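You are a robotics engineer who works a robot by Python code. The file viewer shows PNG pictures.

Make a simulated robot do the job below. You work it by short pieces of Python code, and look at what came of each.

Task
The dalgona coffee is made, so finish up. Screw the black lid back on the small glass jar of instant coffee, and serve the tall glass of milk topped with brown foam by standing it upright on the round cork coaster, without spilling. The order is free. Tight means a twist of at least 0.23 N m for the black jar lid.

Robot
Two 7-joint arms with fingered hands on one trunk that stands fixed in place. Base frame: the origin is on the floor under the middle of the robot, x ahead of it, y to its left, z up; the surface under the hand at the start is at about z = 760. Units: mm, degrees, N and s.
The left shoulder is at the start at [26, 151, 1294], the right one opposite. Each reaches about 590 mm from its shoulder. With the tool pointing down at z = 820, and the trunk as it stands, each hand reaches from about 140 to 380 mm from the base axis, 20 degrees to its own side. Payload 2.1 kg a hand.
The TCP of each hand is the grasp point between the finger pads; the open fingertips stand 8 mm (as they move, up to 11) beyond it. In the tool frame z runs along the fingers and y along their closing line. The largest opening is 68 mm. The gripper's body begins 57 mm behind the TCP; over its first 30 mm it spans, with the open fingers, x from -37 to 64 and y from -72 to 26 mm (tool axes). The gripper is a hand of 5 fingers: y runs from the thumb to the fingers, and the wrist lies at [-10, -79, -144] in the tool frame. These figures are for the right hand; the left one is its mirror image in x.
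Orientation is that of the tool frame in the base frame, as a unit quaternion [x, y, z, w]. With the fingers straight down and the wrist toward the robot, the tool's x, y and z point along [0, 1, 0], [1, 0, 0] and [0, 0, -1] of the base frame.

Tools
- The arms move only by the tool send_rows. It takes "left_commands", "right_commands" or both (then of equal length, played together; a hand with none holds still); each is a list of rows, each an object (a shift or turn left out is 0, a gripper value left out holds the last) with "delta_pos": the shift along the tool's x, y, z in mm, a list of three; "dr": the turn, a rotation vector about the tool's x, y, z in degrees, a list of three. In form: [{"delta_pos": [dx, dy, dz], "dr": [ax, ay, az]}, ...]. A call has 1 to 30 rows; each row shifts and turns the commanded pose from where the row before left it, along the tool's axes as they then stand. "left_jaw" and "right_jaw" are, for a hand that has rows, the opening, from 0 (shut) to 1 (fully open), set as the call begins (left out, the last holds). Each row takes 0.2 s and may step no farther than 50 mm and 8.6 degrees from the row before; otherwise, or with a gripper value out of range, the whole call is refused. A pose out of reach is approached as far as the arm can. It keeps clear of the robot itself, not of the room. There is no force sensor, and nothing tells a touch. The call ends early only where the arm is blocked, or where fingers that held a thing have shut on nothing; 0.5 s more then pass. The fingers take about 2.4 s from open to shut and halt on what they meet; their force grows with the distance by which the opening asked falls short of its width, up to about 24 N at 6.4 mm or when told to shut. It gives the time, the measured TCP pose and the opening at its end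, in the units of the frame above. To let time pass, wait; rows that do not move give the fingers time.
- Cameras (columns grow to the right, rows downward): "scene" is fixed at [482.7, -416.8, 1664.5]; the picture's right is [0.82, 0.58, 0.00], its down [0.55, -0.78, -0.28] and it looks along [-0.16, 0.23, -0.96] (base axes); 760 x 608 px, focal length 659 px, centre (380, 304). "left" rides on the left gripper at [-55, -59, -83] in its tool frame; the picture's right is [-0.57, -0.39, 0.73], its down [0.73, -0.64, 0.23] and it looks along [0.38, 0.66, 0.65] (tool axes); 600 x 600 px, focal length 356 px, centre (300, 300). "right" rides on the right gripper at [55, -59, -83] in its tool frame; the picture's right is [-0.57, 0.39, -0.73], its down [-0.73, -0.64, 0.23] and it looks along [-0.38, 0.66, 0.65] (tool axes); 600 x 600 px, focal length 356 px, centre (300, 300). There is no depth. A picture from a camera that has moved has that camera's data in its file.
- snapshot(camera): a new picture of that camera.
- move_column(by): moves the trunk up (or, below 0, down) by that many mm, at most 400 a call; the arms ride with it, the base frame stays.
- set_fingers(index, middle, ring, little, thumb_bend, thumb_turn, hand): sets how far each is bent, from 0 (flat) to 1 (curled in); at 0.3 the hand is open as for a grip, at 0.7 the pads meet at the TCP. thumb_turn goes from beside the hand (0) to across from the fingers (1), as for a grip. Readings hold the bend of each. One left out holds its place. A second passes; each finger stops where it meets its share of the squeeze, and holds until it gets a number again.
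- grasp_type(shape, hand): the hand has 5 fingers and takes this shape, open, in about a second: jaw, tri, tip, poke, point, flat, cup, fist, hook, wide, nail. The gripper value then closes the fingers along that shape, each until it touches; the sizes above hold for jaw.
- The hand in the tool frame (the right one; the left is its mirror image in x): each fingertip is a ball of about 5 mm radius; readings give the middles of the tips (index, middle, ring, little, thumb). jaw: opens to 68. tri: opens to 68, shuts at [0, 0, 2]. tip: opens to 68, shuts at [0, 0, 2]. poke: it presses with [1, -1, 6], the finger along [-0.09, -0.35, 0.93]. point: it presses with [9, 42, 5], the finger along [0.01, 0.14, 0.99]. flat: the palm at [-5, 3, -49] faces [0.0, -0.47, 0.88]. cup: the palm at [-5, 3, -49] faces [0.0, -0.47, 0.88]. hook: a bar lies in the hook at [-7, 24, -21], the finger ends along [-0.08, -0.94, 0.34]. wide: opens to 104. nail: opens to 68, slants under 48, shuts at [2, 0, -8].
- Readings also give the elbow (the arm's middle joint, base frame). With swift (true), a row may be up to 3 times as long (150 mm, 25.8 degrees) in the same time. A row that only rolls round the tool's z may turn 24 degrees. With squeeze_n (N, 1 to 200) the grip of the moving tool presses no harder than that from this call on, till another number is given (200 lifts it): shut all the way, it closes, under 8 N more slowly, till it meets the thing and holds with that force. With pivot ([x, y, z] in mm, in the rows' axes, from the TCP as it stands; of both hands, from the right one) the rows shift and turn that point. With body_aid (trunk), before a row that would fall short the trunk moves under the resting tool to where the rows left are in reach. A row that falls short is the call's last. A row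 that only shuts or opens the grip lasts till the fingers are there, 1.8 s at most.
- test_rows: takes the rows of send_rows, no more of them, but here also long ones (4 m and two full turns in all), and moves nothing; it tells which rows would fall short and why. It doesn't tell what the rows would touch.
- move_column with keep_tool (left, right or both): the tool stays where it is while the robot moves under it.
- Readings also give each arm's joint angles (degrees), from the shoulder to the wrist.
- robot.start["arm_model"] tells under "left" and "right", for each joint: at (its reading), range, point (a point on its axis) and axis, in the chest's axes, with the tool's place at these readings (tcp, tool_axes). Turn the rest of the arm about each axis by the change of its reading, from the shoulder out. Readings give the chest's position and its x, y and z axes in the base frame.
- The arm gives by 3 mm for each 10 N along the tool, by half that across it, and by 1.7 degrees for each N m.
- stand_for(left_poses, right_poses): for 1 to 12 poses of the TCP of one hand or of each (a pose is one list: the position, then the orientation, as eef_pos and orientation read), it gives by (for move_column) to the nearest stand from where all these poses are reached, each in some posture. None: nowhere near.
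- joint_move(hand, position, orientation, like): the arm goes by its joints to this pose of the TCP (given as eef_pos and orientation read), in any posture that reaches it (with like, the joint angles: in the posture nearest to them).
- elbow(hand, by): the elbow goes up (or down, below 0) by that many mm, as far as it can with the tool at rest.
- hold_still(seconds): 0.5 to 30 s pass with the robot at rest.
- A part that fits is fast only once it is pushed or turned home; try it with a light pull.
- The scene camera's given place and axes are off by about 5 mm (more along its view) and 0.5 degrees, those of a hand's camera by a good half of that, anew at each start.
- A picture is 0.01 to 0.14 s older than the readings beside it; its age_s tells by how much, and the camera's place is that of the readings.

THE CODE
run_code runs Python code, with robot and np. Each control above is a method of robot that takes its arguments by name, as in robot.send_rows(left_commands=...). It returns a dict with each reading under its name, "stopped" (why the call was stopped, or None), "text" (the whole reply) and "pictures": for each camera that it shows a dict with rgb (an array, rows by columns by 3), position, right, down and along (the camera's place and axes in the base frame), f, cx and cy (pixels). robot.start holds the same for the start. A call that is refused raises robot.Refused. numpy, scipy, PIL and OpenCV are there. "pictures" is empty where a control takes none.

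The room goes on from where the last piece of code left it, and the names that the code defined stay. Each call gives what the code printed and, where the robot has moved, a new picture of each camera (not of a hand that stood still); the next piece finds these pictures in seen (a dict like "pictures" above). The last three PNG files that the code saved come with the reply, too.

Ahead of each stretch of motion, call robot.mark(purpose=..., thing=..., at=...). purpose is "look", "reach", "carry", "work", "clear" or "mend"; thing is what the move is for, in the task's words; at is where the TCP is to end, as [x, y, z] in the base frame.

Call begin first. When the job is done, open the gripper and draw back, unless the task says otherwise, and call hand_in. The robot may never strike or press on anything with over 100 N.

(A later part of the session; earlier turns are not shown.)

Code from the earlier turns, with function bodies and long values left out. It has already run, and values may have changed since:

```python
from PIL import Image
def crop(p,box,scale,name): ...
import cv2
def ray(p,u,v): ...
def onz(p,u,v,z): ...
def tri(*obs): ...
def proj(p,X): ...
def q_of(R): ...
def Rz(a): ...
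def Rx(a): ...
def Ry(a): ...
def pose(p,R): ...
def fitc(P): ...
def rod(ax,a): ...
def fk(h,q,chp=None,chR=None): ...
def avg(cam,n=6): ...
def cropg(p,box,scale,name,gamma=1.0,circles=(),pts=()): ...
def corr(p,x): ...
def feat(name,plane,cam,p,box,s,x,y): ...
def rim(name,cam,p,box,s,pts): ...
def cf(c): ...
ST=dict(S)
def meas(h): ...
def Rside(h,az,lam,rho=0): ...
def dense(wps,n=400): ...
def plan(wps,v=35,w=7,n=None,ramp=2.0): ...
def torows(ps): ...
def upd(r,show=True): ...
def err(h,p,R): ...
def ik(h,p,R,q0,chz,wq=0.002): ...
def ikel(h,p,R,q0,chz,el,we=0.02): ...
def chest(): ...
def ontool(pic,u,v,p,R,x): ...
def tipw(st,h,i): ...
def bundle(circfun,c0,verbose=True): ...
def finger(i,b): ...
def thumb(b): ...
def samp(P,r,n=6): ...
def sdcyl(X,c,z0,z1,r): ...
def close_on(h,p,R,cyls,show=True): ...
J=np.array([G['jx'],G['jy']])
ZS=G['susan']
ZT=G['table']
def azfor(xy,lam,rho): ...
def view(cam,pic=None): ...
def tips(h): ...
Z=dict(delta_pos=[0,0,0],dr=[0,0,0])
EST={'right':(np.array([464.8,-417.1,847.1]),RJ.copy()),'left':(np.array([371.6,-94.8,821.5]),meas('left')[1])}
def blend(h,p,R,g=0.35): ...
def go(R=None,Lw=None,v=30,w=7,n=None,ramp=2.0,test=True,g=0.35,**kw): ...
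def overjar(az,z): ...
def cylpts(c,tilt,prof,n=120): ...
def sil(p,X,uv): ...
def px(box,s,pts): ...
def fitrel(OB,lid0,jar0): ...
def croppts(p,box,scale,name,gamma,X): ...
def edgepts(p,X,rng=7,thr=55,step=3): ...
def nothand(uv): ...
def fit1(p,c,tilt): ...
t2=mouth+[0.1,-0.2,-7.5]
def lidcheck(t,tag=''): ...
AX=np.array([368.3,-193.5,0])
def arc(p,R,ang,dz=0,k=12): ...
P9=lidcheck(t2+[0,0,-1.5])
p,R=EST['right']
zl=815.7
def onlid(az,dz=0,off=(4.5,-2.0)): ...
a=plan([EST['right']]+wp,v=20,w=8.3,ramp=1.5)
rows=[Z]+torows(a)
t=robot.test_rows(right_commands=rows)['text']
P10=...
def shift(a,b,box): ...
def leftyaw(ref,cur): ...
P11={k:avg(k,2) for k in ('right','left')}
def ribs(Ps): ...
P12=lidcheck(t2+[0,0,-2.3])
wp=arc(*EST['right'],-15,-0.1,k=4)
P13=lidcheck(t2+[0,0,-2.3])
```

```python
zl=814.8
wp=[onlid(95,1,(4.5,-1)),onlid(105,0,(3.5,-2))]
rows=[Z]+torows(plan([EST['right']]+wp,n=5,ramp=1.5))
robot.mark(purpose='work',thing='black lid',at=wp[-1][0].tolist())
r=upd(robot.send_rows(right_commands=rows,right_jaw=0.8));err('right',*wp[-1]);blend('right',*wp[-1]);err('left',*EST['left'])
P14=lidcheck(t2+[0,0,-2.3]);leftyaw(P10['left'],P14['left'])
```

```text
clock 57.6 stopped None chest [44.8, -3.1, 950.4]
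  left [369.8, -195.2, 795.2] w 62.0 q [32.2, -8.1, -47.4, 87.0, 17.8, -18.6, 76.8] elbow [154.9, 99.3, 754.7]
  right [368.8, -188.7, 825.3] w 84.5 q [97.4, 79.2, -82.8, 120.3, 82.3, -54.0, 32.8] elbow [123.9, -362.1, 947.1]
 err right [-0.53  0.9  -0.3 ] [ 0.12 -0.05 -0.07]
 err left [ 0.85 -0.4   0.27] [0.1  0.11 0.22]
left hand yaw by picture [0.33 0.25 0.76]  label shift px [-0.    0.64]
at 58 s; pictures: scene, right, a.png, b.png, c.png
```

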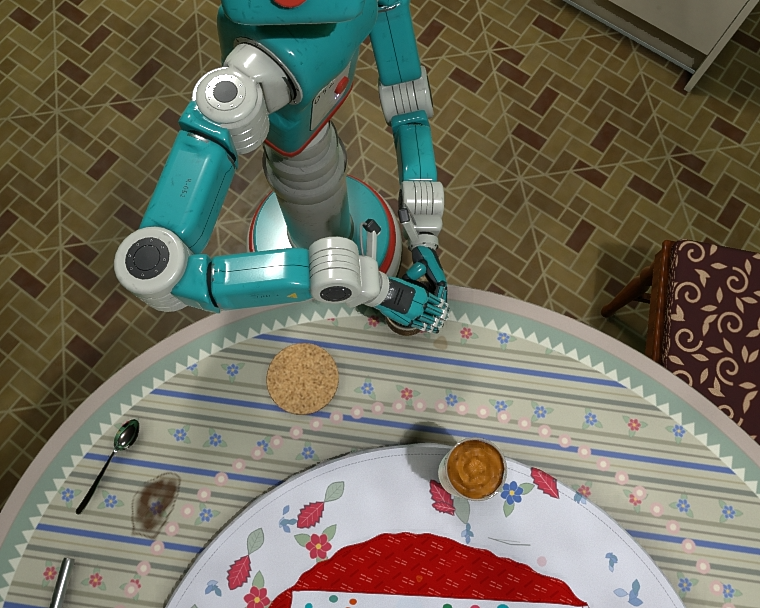

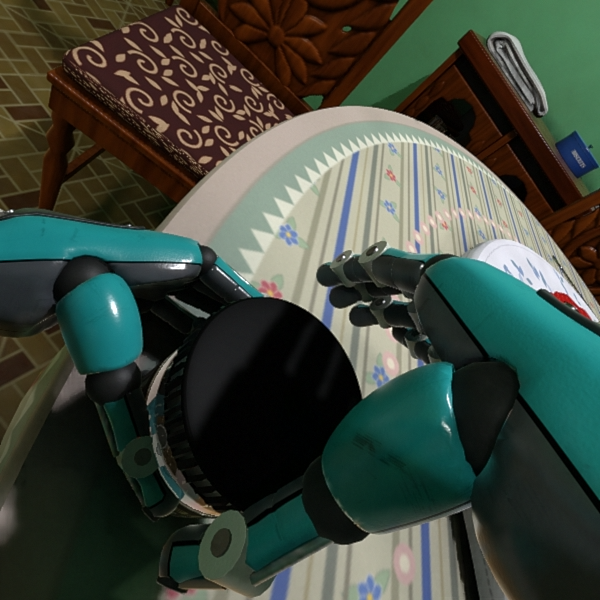

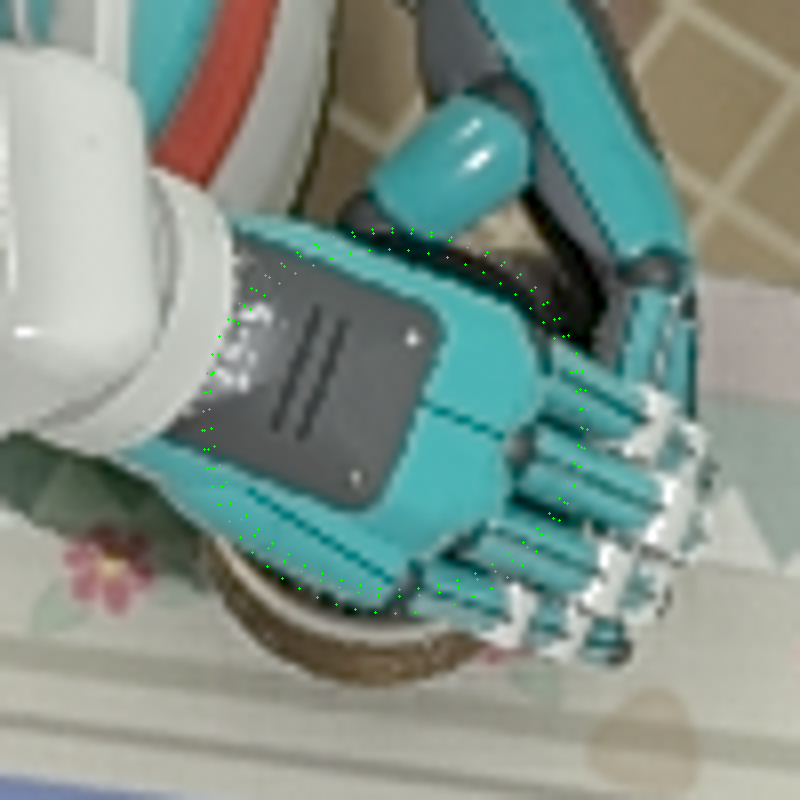

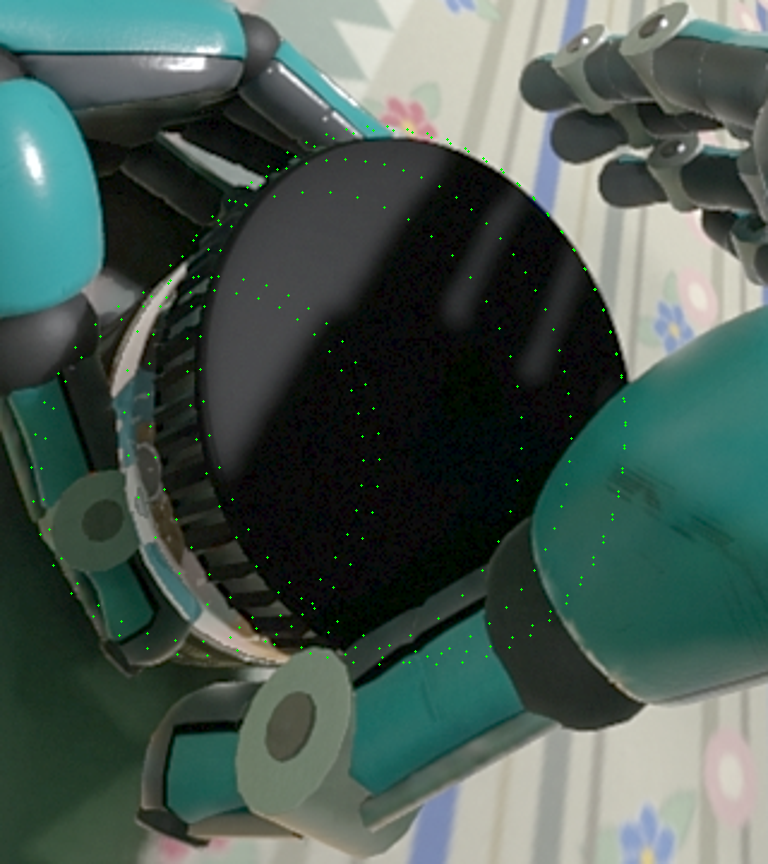

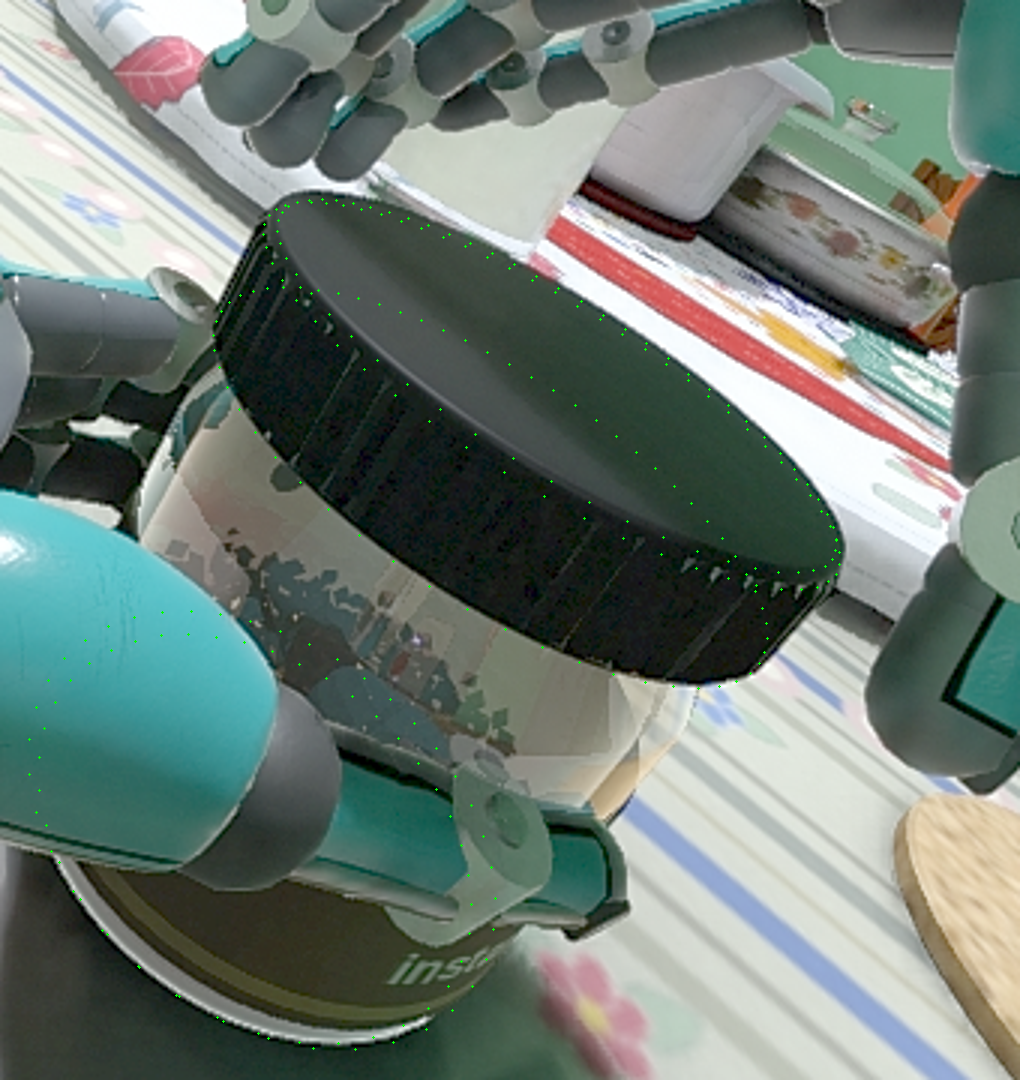

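```python
AX=np.array([368.2,-194.2,0])
r=upd(robot.send_rows(right_commands=[Z],right_jaw=0.4,squeeze_n=22));err('right',*EST['right']);blend('right',*EST['right'])
P15={k:avg(k,2) for k in ('right','left')};leftyaw(P14['left'],P15['left'])
wp=arc(*EST['right'],-7,0,k=2)
go(R=wp,n=3,ramp=1.5,g=0)
print(ST['right_bend'],ST['left_bend']);err('left',*EST['left'])
P16=lidcheck(t2+[0,0,-2.3]);leftyaw(P14['left'],P16['left']);ribs([P15,P16])
print('lid ribs shift in left cam',shift(P15['left'],P16['left'],(385,340,435,380)))
```

```text
clock 59.1 stopped None chest [44.8, -2.8, 950.4]
  left [369.9, -195.3, 795.2] w 61.8 q [32.4, -8.1, -47.5, 86.9, 18.0, -18.5, 76.8] elbow [155.1, 99.7, 758.1]
  right [368.7, -188.4, 825.4] w 57.7 q [97.4, 79.1, -82.8, 120.3, 82.3, -54.1, 32.8] elbow [123.9, -362.1, 947.1]
 err right [-0.44  0.89 -0.09] [-0.08 -0.05 -0.05]
left hand yaw by picture [-0.05 -0.04 -0.09]  label shift px [-0.89 -0.76]
clock 60.3 stopped None chest [44.9, -2.7, 950.4]
  left [370.1, -194.6, 794.0] w 61.9 q [32.7, -8.0, -47.8, 86.7, 18.3, -18.3, 76.8] elbow [156.0, 103.0, 755.6]
  right [368.6, -188.2, 825.5] w 62.5 q [97.4, 79.1, -82.6, 123.4, 75.3, -56.5, 44.3] elbow [123.9, -362.1, 947.1]
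 err right [-1.02  0.91  0.04] [-0.25  0.26  0.36]
[0.41, 0.39, 0.41, 0.45, 0.34, 1.0] [0.4, 0.41, 0.42, 0.44, 0.33, 0.98]
 err left [ 1.15  0.2  -0.93] [0.17 0.06 0.04]
left hand yaw by picture [-0.33 -0.31 -0.53]  label shift px [-1.19 -0.09]
lid ribs shift in left cam [-0.51  0.11]
at 60 s; pictures: scene, right, c.png, a.png, b.png
```

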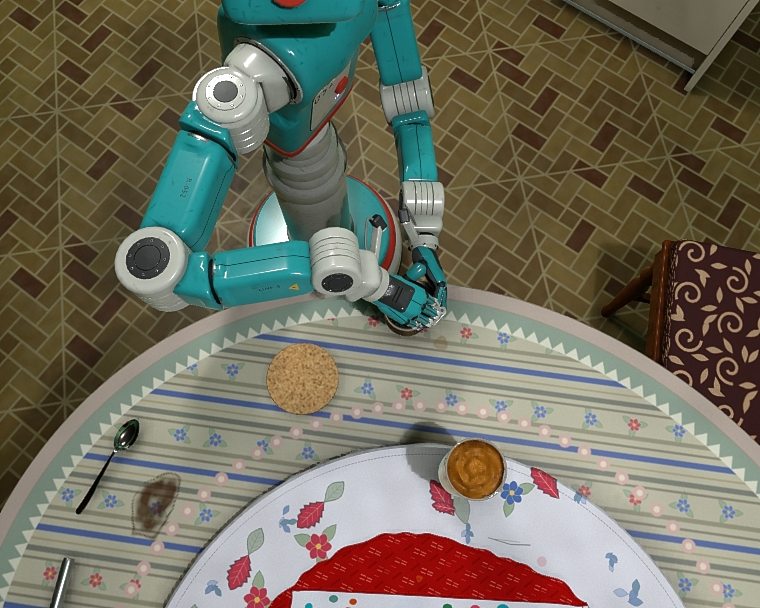

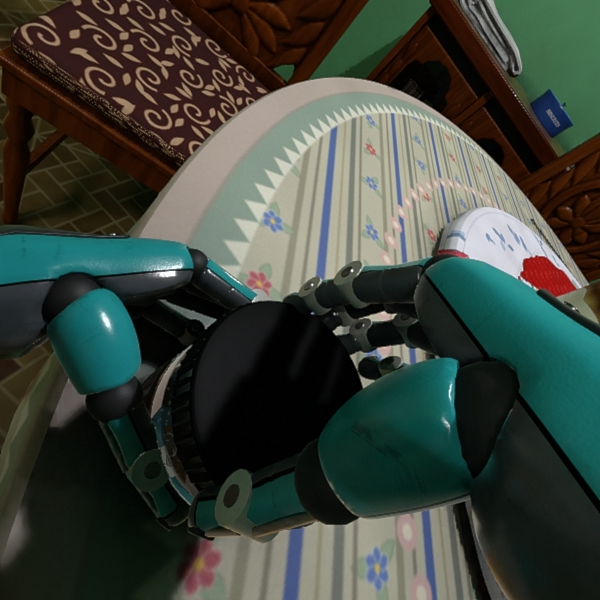

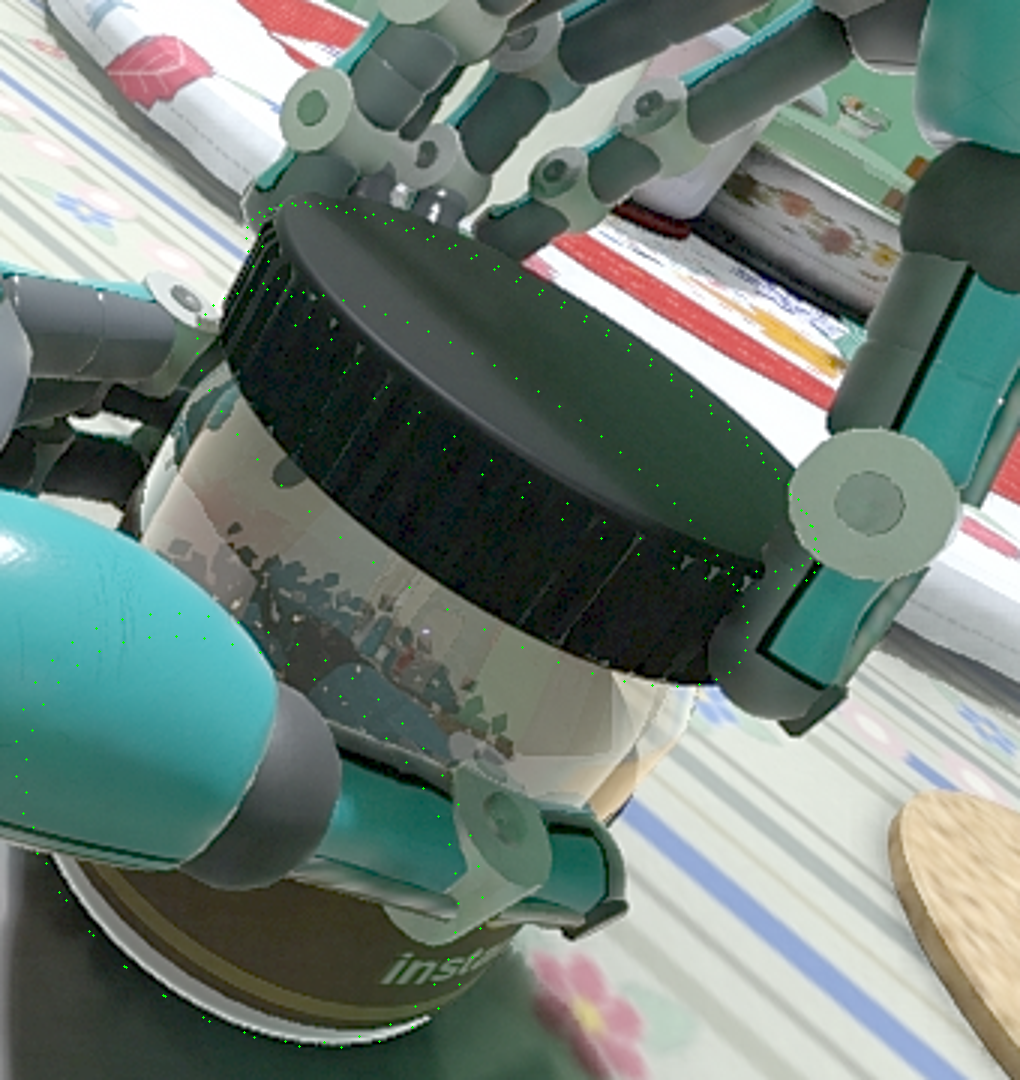

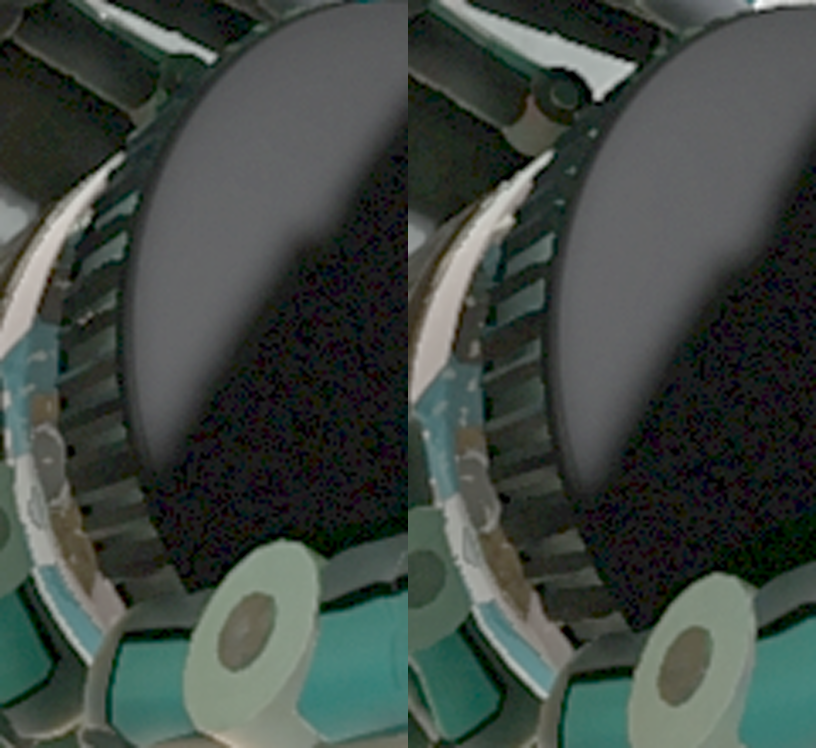

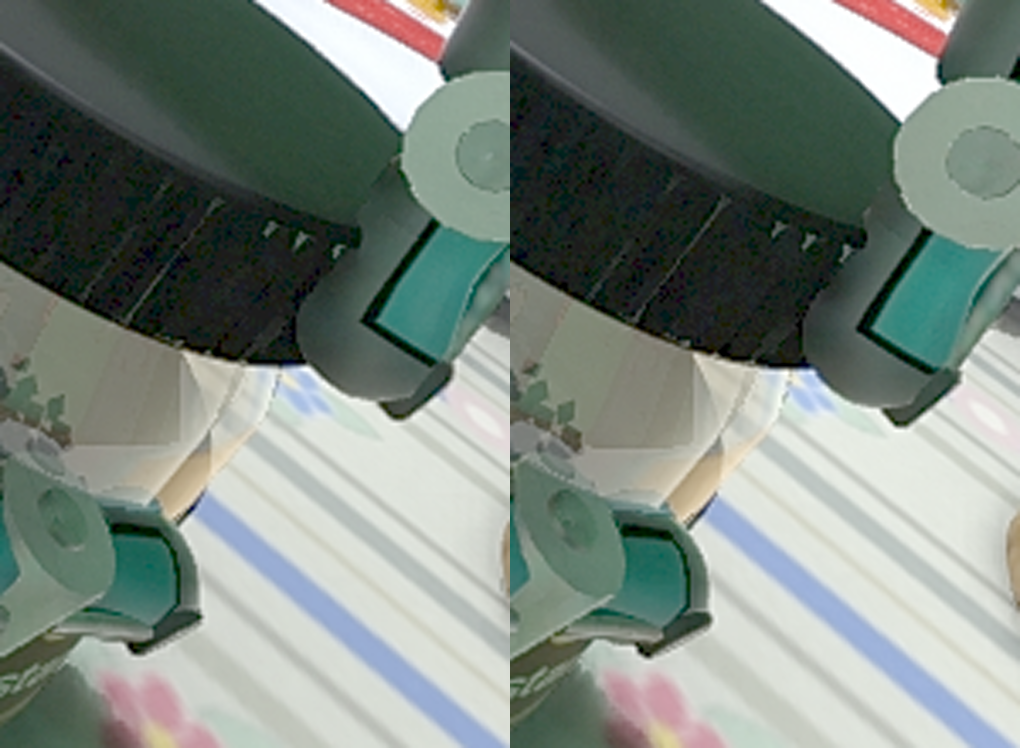

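```python
wp=arc(*EST['right'],-7,0,k=2)
go(R=wp,n=3,ramp=1.5,g=0)
print(ST['right_bend'],ST['left_bend']);err('left',*EST['left'])
P17=lidcheck(t2+[0,0,-2.3]);leftyaw(P14['left'],P17['left']);ribs([P16,P17])
print('lid ribs shift in left cam',shift(P15['left'],P17['left'],(385,340,425,380)))
```

```text
clock 61.4 stopped None chest [44.8, -3.0, 950.4]
  left [369.6, -194.9, 794.0] w 61.9 q [33.3, -7.4, -48.3, 86.6, 19.3, -18.2, 77.0] elbow [158.6, 103.8, 757.7]
  right [368.9, -188.5, 825.6] w 62.5 q [97.2, 78.6, -82.3, 125.9, 69.5, -59.5, 54.5] elbow [127.8, -359.6, 946.1]
 err right [-1.33  0.82  0.14] [0.05 0.12 1.07]
[0.41, 0.4, 0.41, 0.45, 0.34, 1.0] [0.4, 0.41, 0.42, 0.44, 0.33, 0.98]
 err left [ 0.65 -0.1  -0.93] [ 0.08  0.2  -0.64]
left hand yaw by picture [-0.86 -0.76 -0.9 ]  label shift px [-0.98  0.96]
lid ribs shift in left cam [-4.43  0.25]
at 61 s; pictures: scene, right, c.png, a.png, b.png
```

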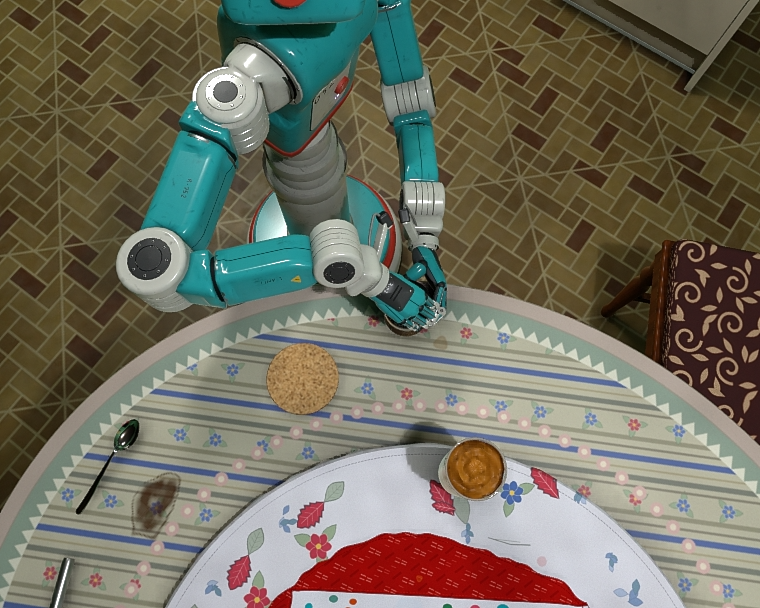

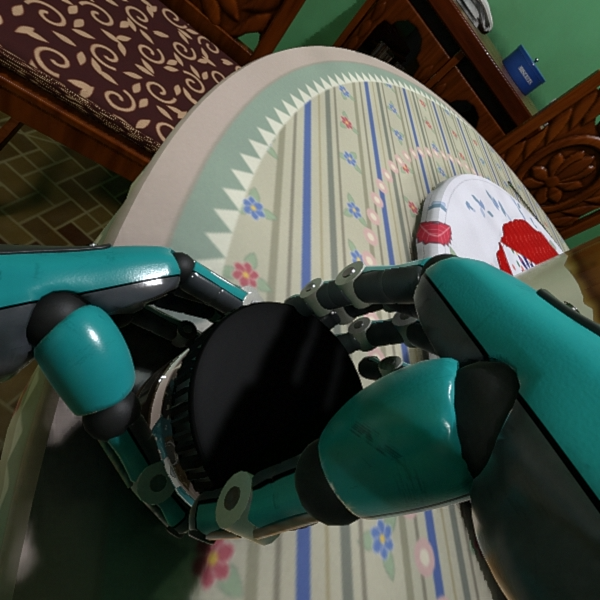

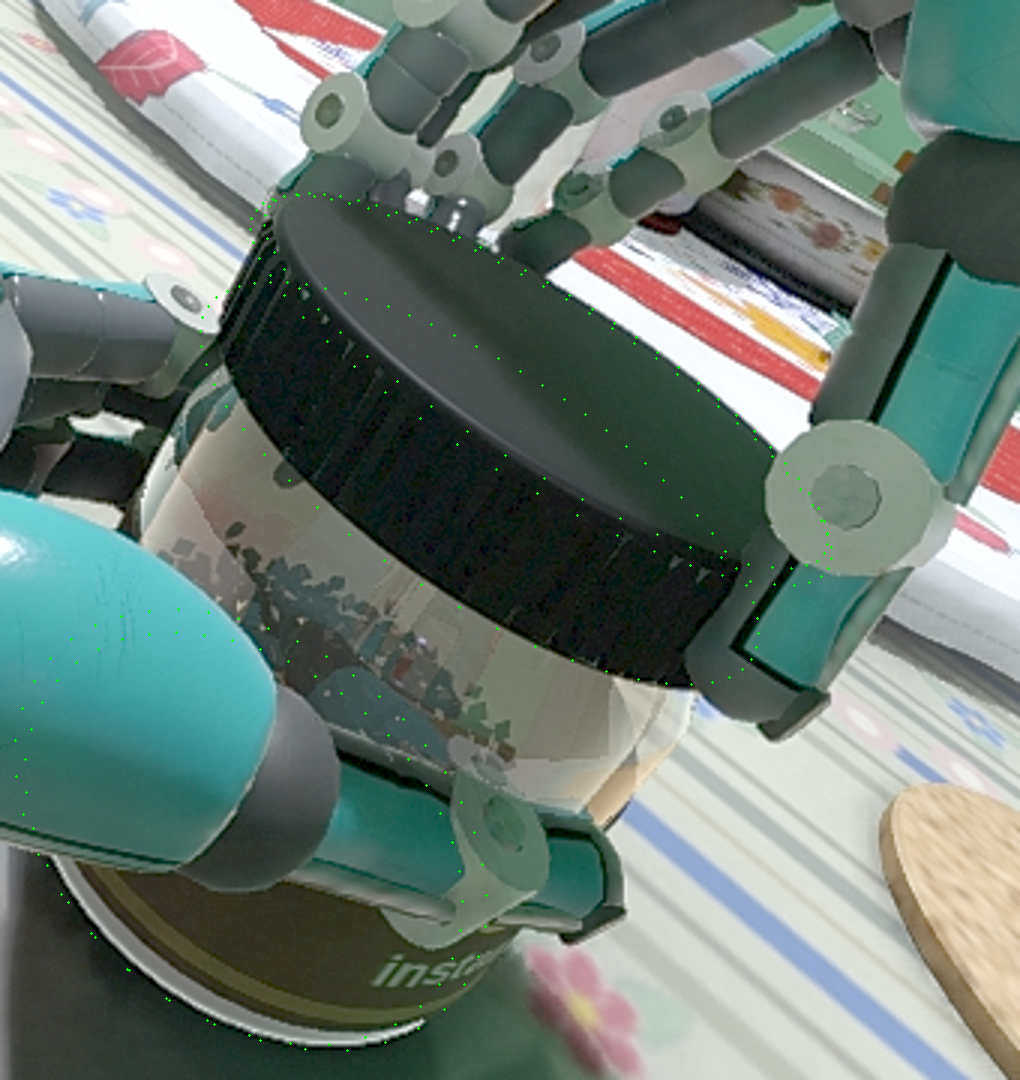

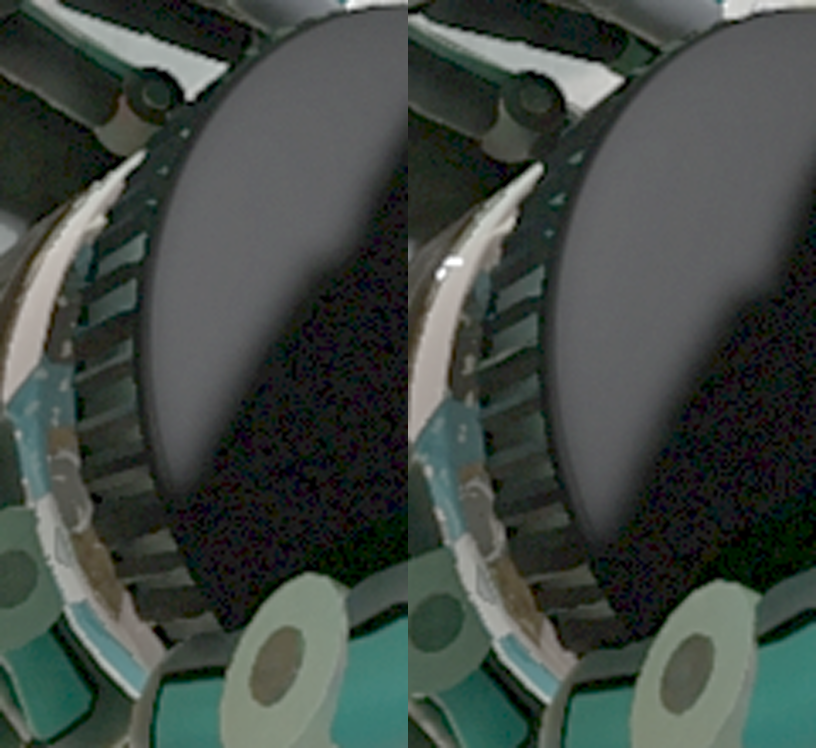

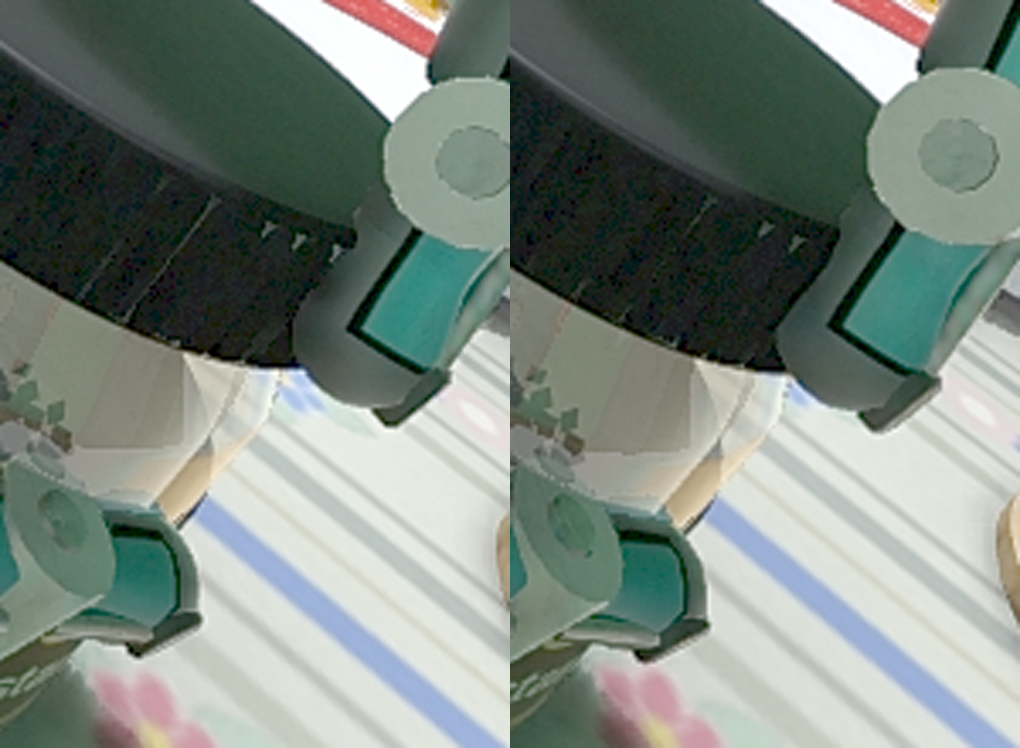

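```python
robot.mark(purpose='clear',thing='small glass jar of instant coffee',at=EST['left'][0].tolist())
r=upd(robot.send_rows(left_commands=[Z],left_jaw=0.85));err('right',*EST['right']);blend('right',*EST['right'],g=.6);blend('left',*EST['left'])
print(ST['right_bend'])
P18=lidcheck(t2+[0,0,-2.3])
```

```text
clock 63.0 stopped None chest [42.2, -1.4, 949.8]
  left [369.2, -193.4, 794.3] w 88.1 q [32.2, -8.1, -47.4, 86.9, 17.9, -18.5, 76.8] elbow [154.3, 98.2, 755.1]
  right [368.7, -189.4, 826.9] w 62.7 q [97.2, 78.7, -82.2, 126.2, 68.8, -60.0, 55.8] elbow [127.8, -359.6, 946.1]
 err right [-1.53 -0.08  1.44] [-0.01  0.16 -0.07]
[0.41, 0.39, 0.4, 0.45, 0.32, 1.0]
at 63 s; pictures: scene, left, a.png, b.png, c.png
```

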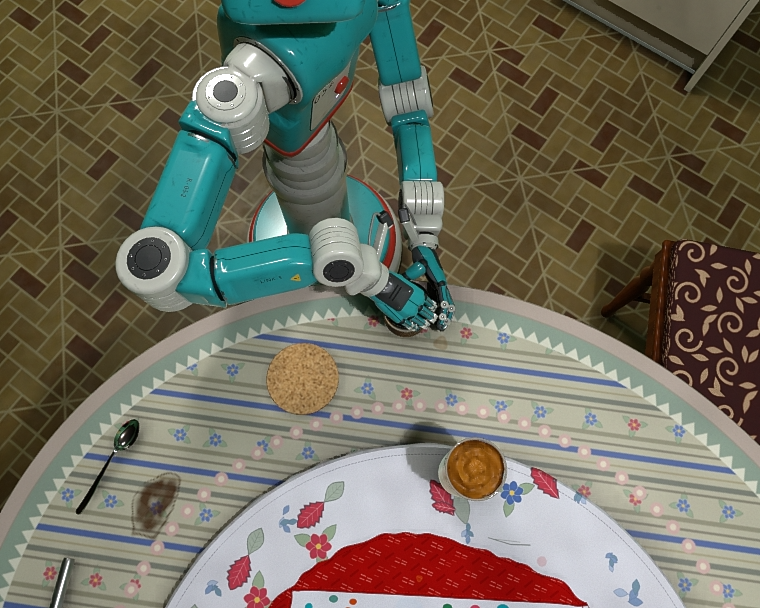

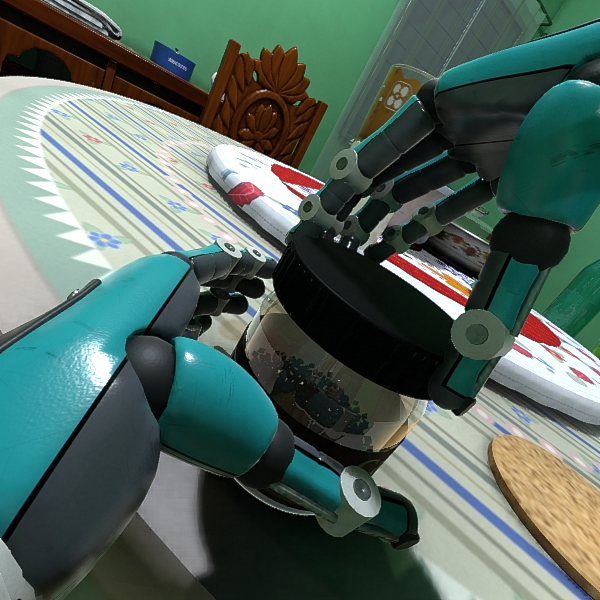

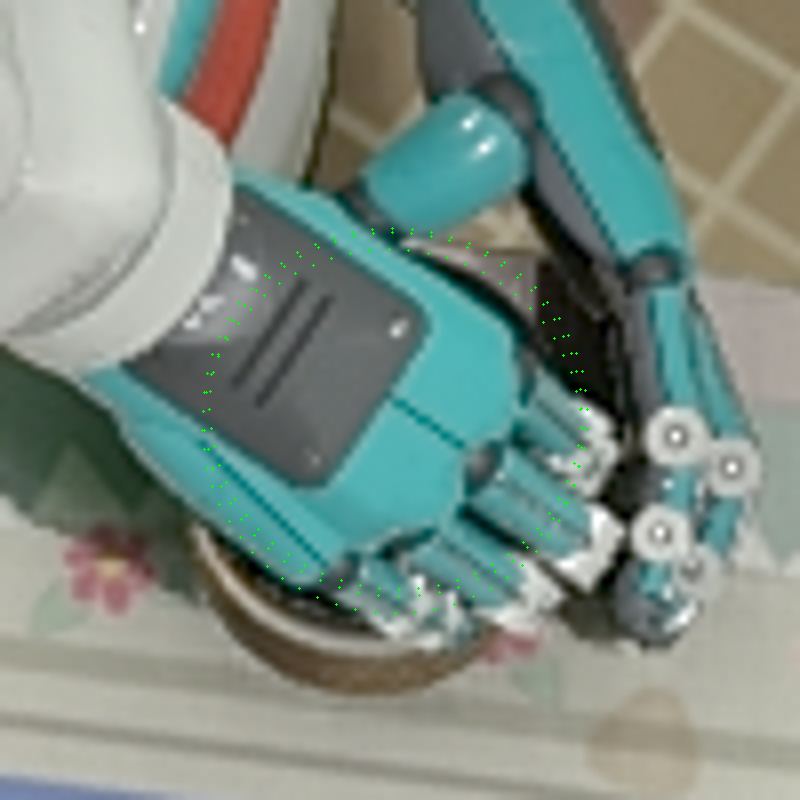

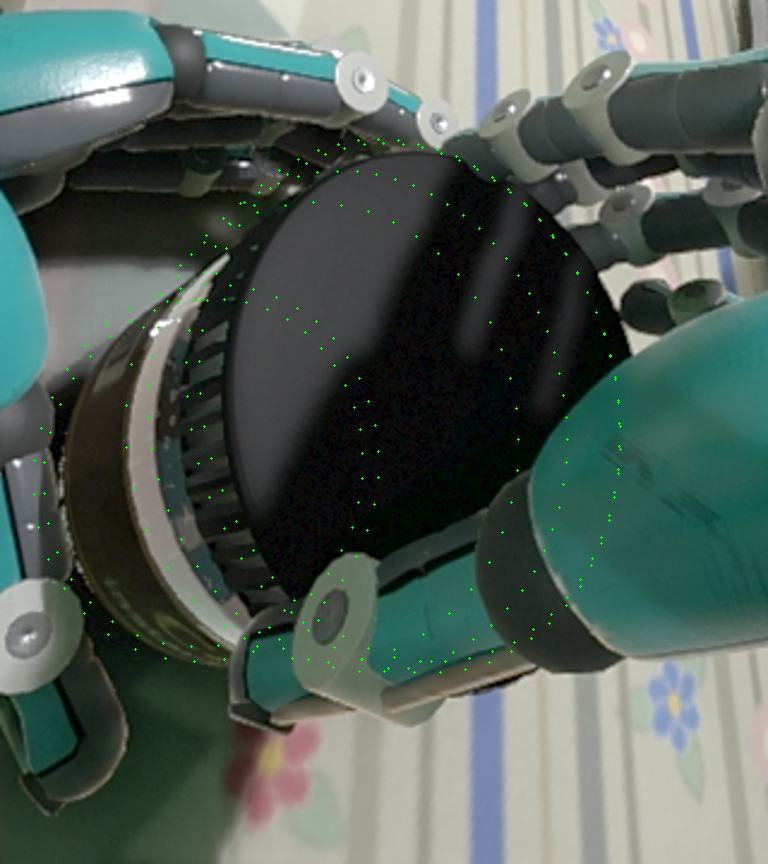

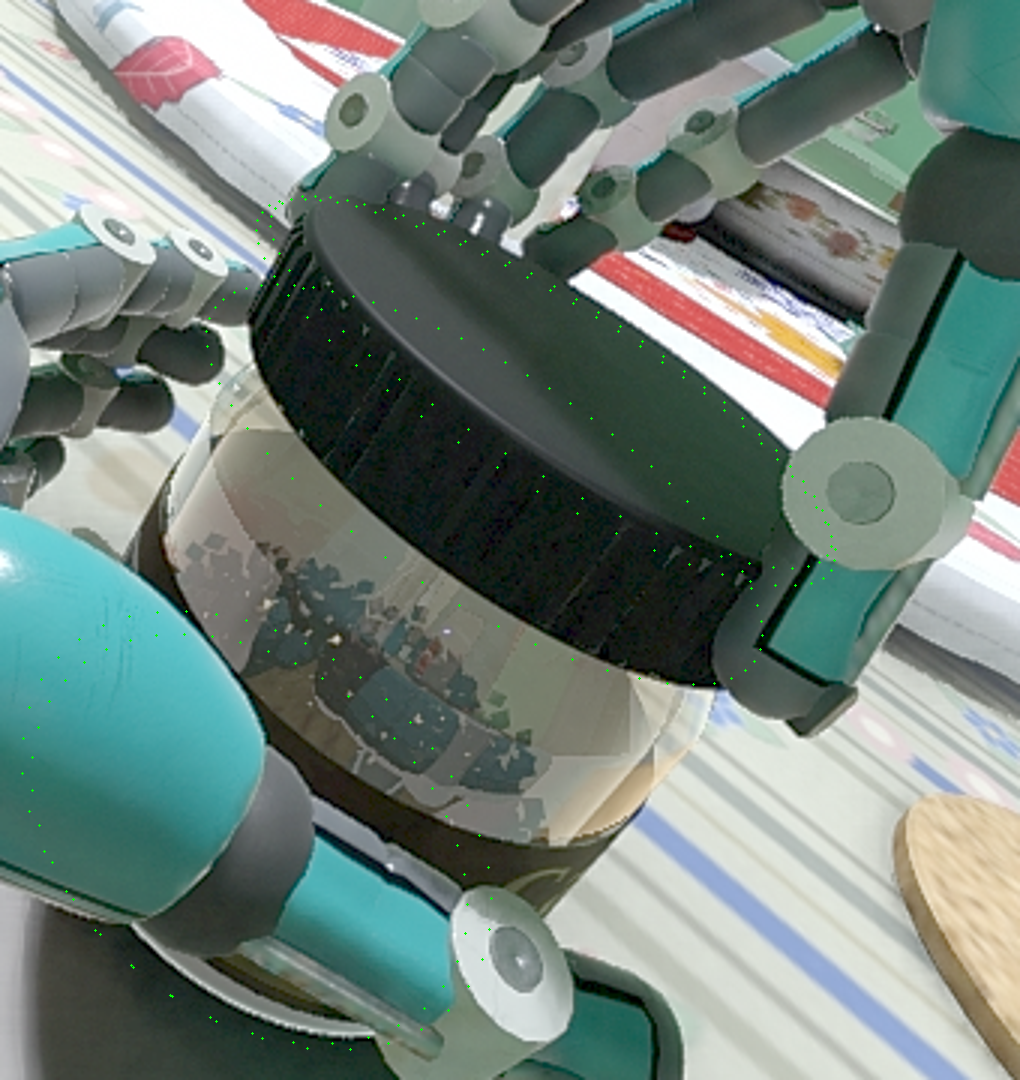

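```python
p,R=EST['right'];AX=np.array([366.3,-196.8,0])
dl=-50;RB=Rz(dl)@R;gB=np.r_[J,ZS]+Rz(dl)@(p-np.r_[AX[:2],ZT]);print(gB)
robot.mark(purpose='carry',thing='closed jar of instant coffee, back to its place',at=gB.tolist())
pl,Rl=EST['left']
go(R=[(p+[0,-1,6],R),(p+[1,-8,16],R)],Lw=[(pl+[0,35,5],Rl),(pl+[-5,105,25],Rl)],n=6)
P19={k:avg(k,1) for k in ('right','left')}
print('lid shift in right cam',shift(P18['right'],P19['right'],(170,340,215,470)),ST['right_bend'])
```

```text
[ 466.76 -416.21  855.12]
clock 64.8 stopped None chest [42.6, -1.1, 949.7]
  left [363.1, -89.9, 819.9] w 88.2 q [31.7, 18.4, -44.6, 113.5, 28.0, -24.7, 85.3] elbow [156.1, 203.4, 756.2]
  right [370.4, -198.1, 841.6] w 62.0 q [99.2, 79.6, -80.3, 124.5, 73.2, -61.8, 52.0] elbow [123.5, -362.6, 951.4]
 err right [ 0.09 -0.73 -0.72] [-0.09 -0.05  0.28]
 err left [-0.94 -0.59  0.19] [0.1  0.03 0.18]
lid shift in right cam [-26.66  30.93] [0.41, 0.4, 0.42, 0.45, 0.33, 0.98]
at 65 s; pictures: scene, right, left
```

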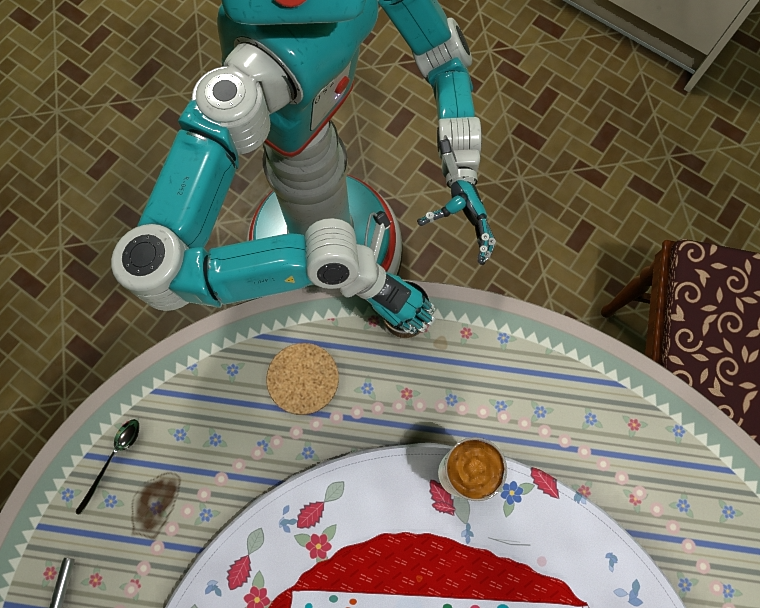

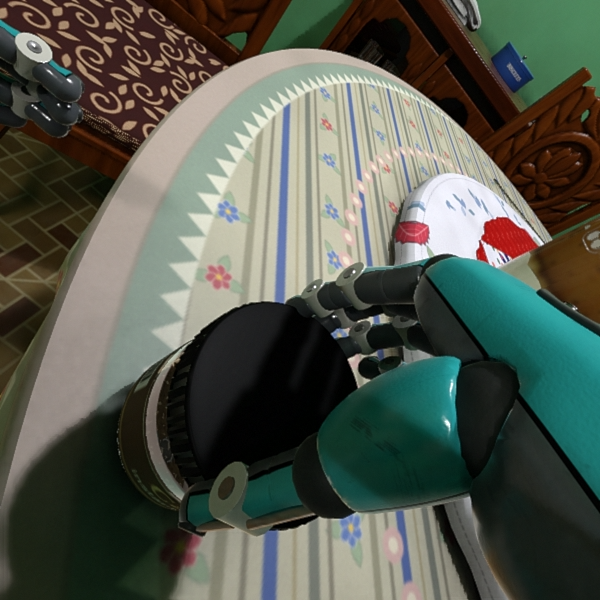

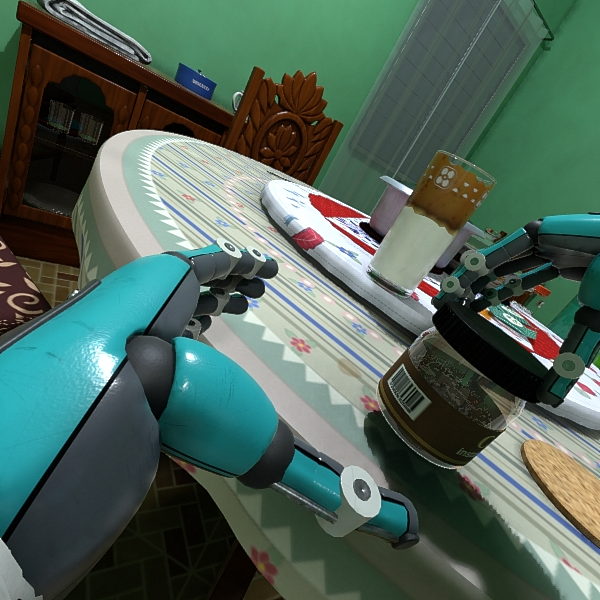

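```python
gB=gB-RB[:,0]*[3,3,0]
p,R=EST['right']
go(R=[(np.array([385,-270,872]),Rz(-16)@R),(np.array([420,-365,878]),Rz(-38)@R),(gB+[-6,6,15],RB),(gB+[0,0,5],RB)],v=28,w=6,ramp=2.5)
P20={k:avg(k,2) for k in ('right','left')}
X=cylpts(np.r_[J,ZS+5],[0,0],[(0,29),(2.5,31),(55.3,31.8),(67,31.3)],48)
croppts(view('right',P20['right']),(100,240,420,600),2.4,'b.png',0.6,X)
croppts(view('left',P20['left']),(430,250,580,400),6,'c.png',0.7,X)
```

```text
clock 68.4 stopped None chest [43.9, -1.8, 950.2]
  left [363.2, -90.1, 819.9] w 88.2 q [31.6, 18.4, -44.6, 113.5, 28.0, -24.6, 85.3] elbow [156.1, 203.4, 756.2]
  right [463.8, -418.7, 860.2] w 62.3 q [103.5, 63.3, -80.1, 58.7, 63.6, -65.6, 50.3] elbow [179.0, -336.7, 958.8]
 err right [-0.76 -0.55  0.08] [-0.22 -0.3   0.04]
at 69 s; pictures: scene, right, b.png, c.png
```

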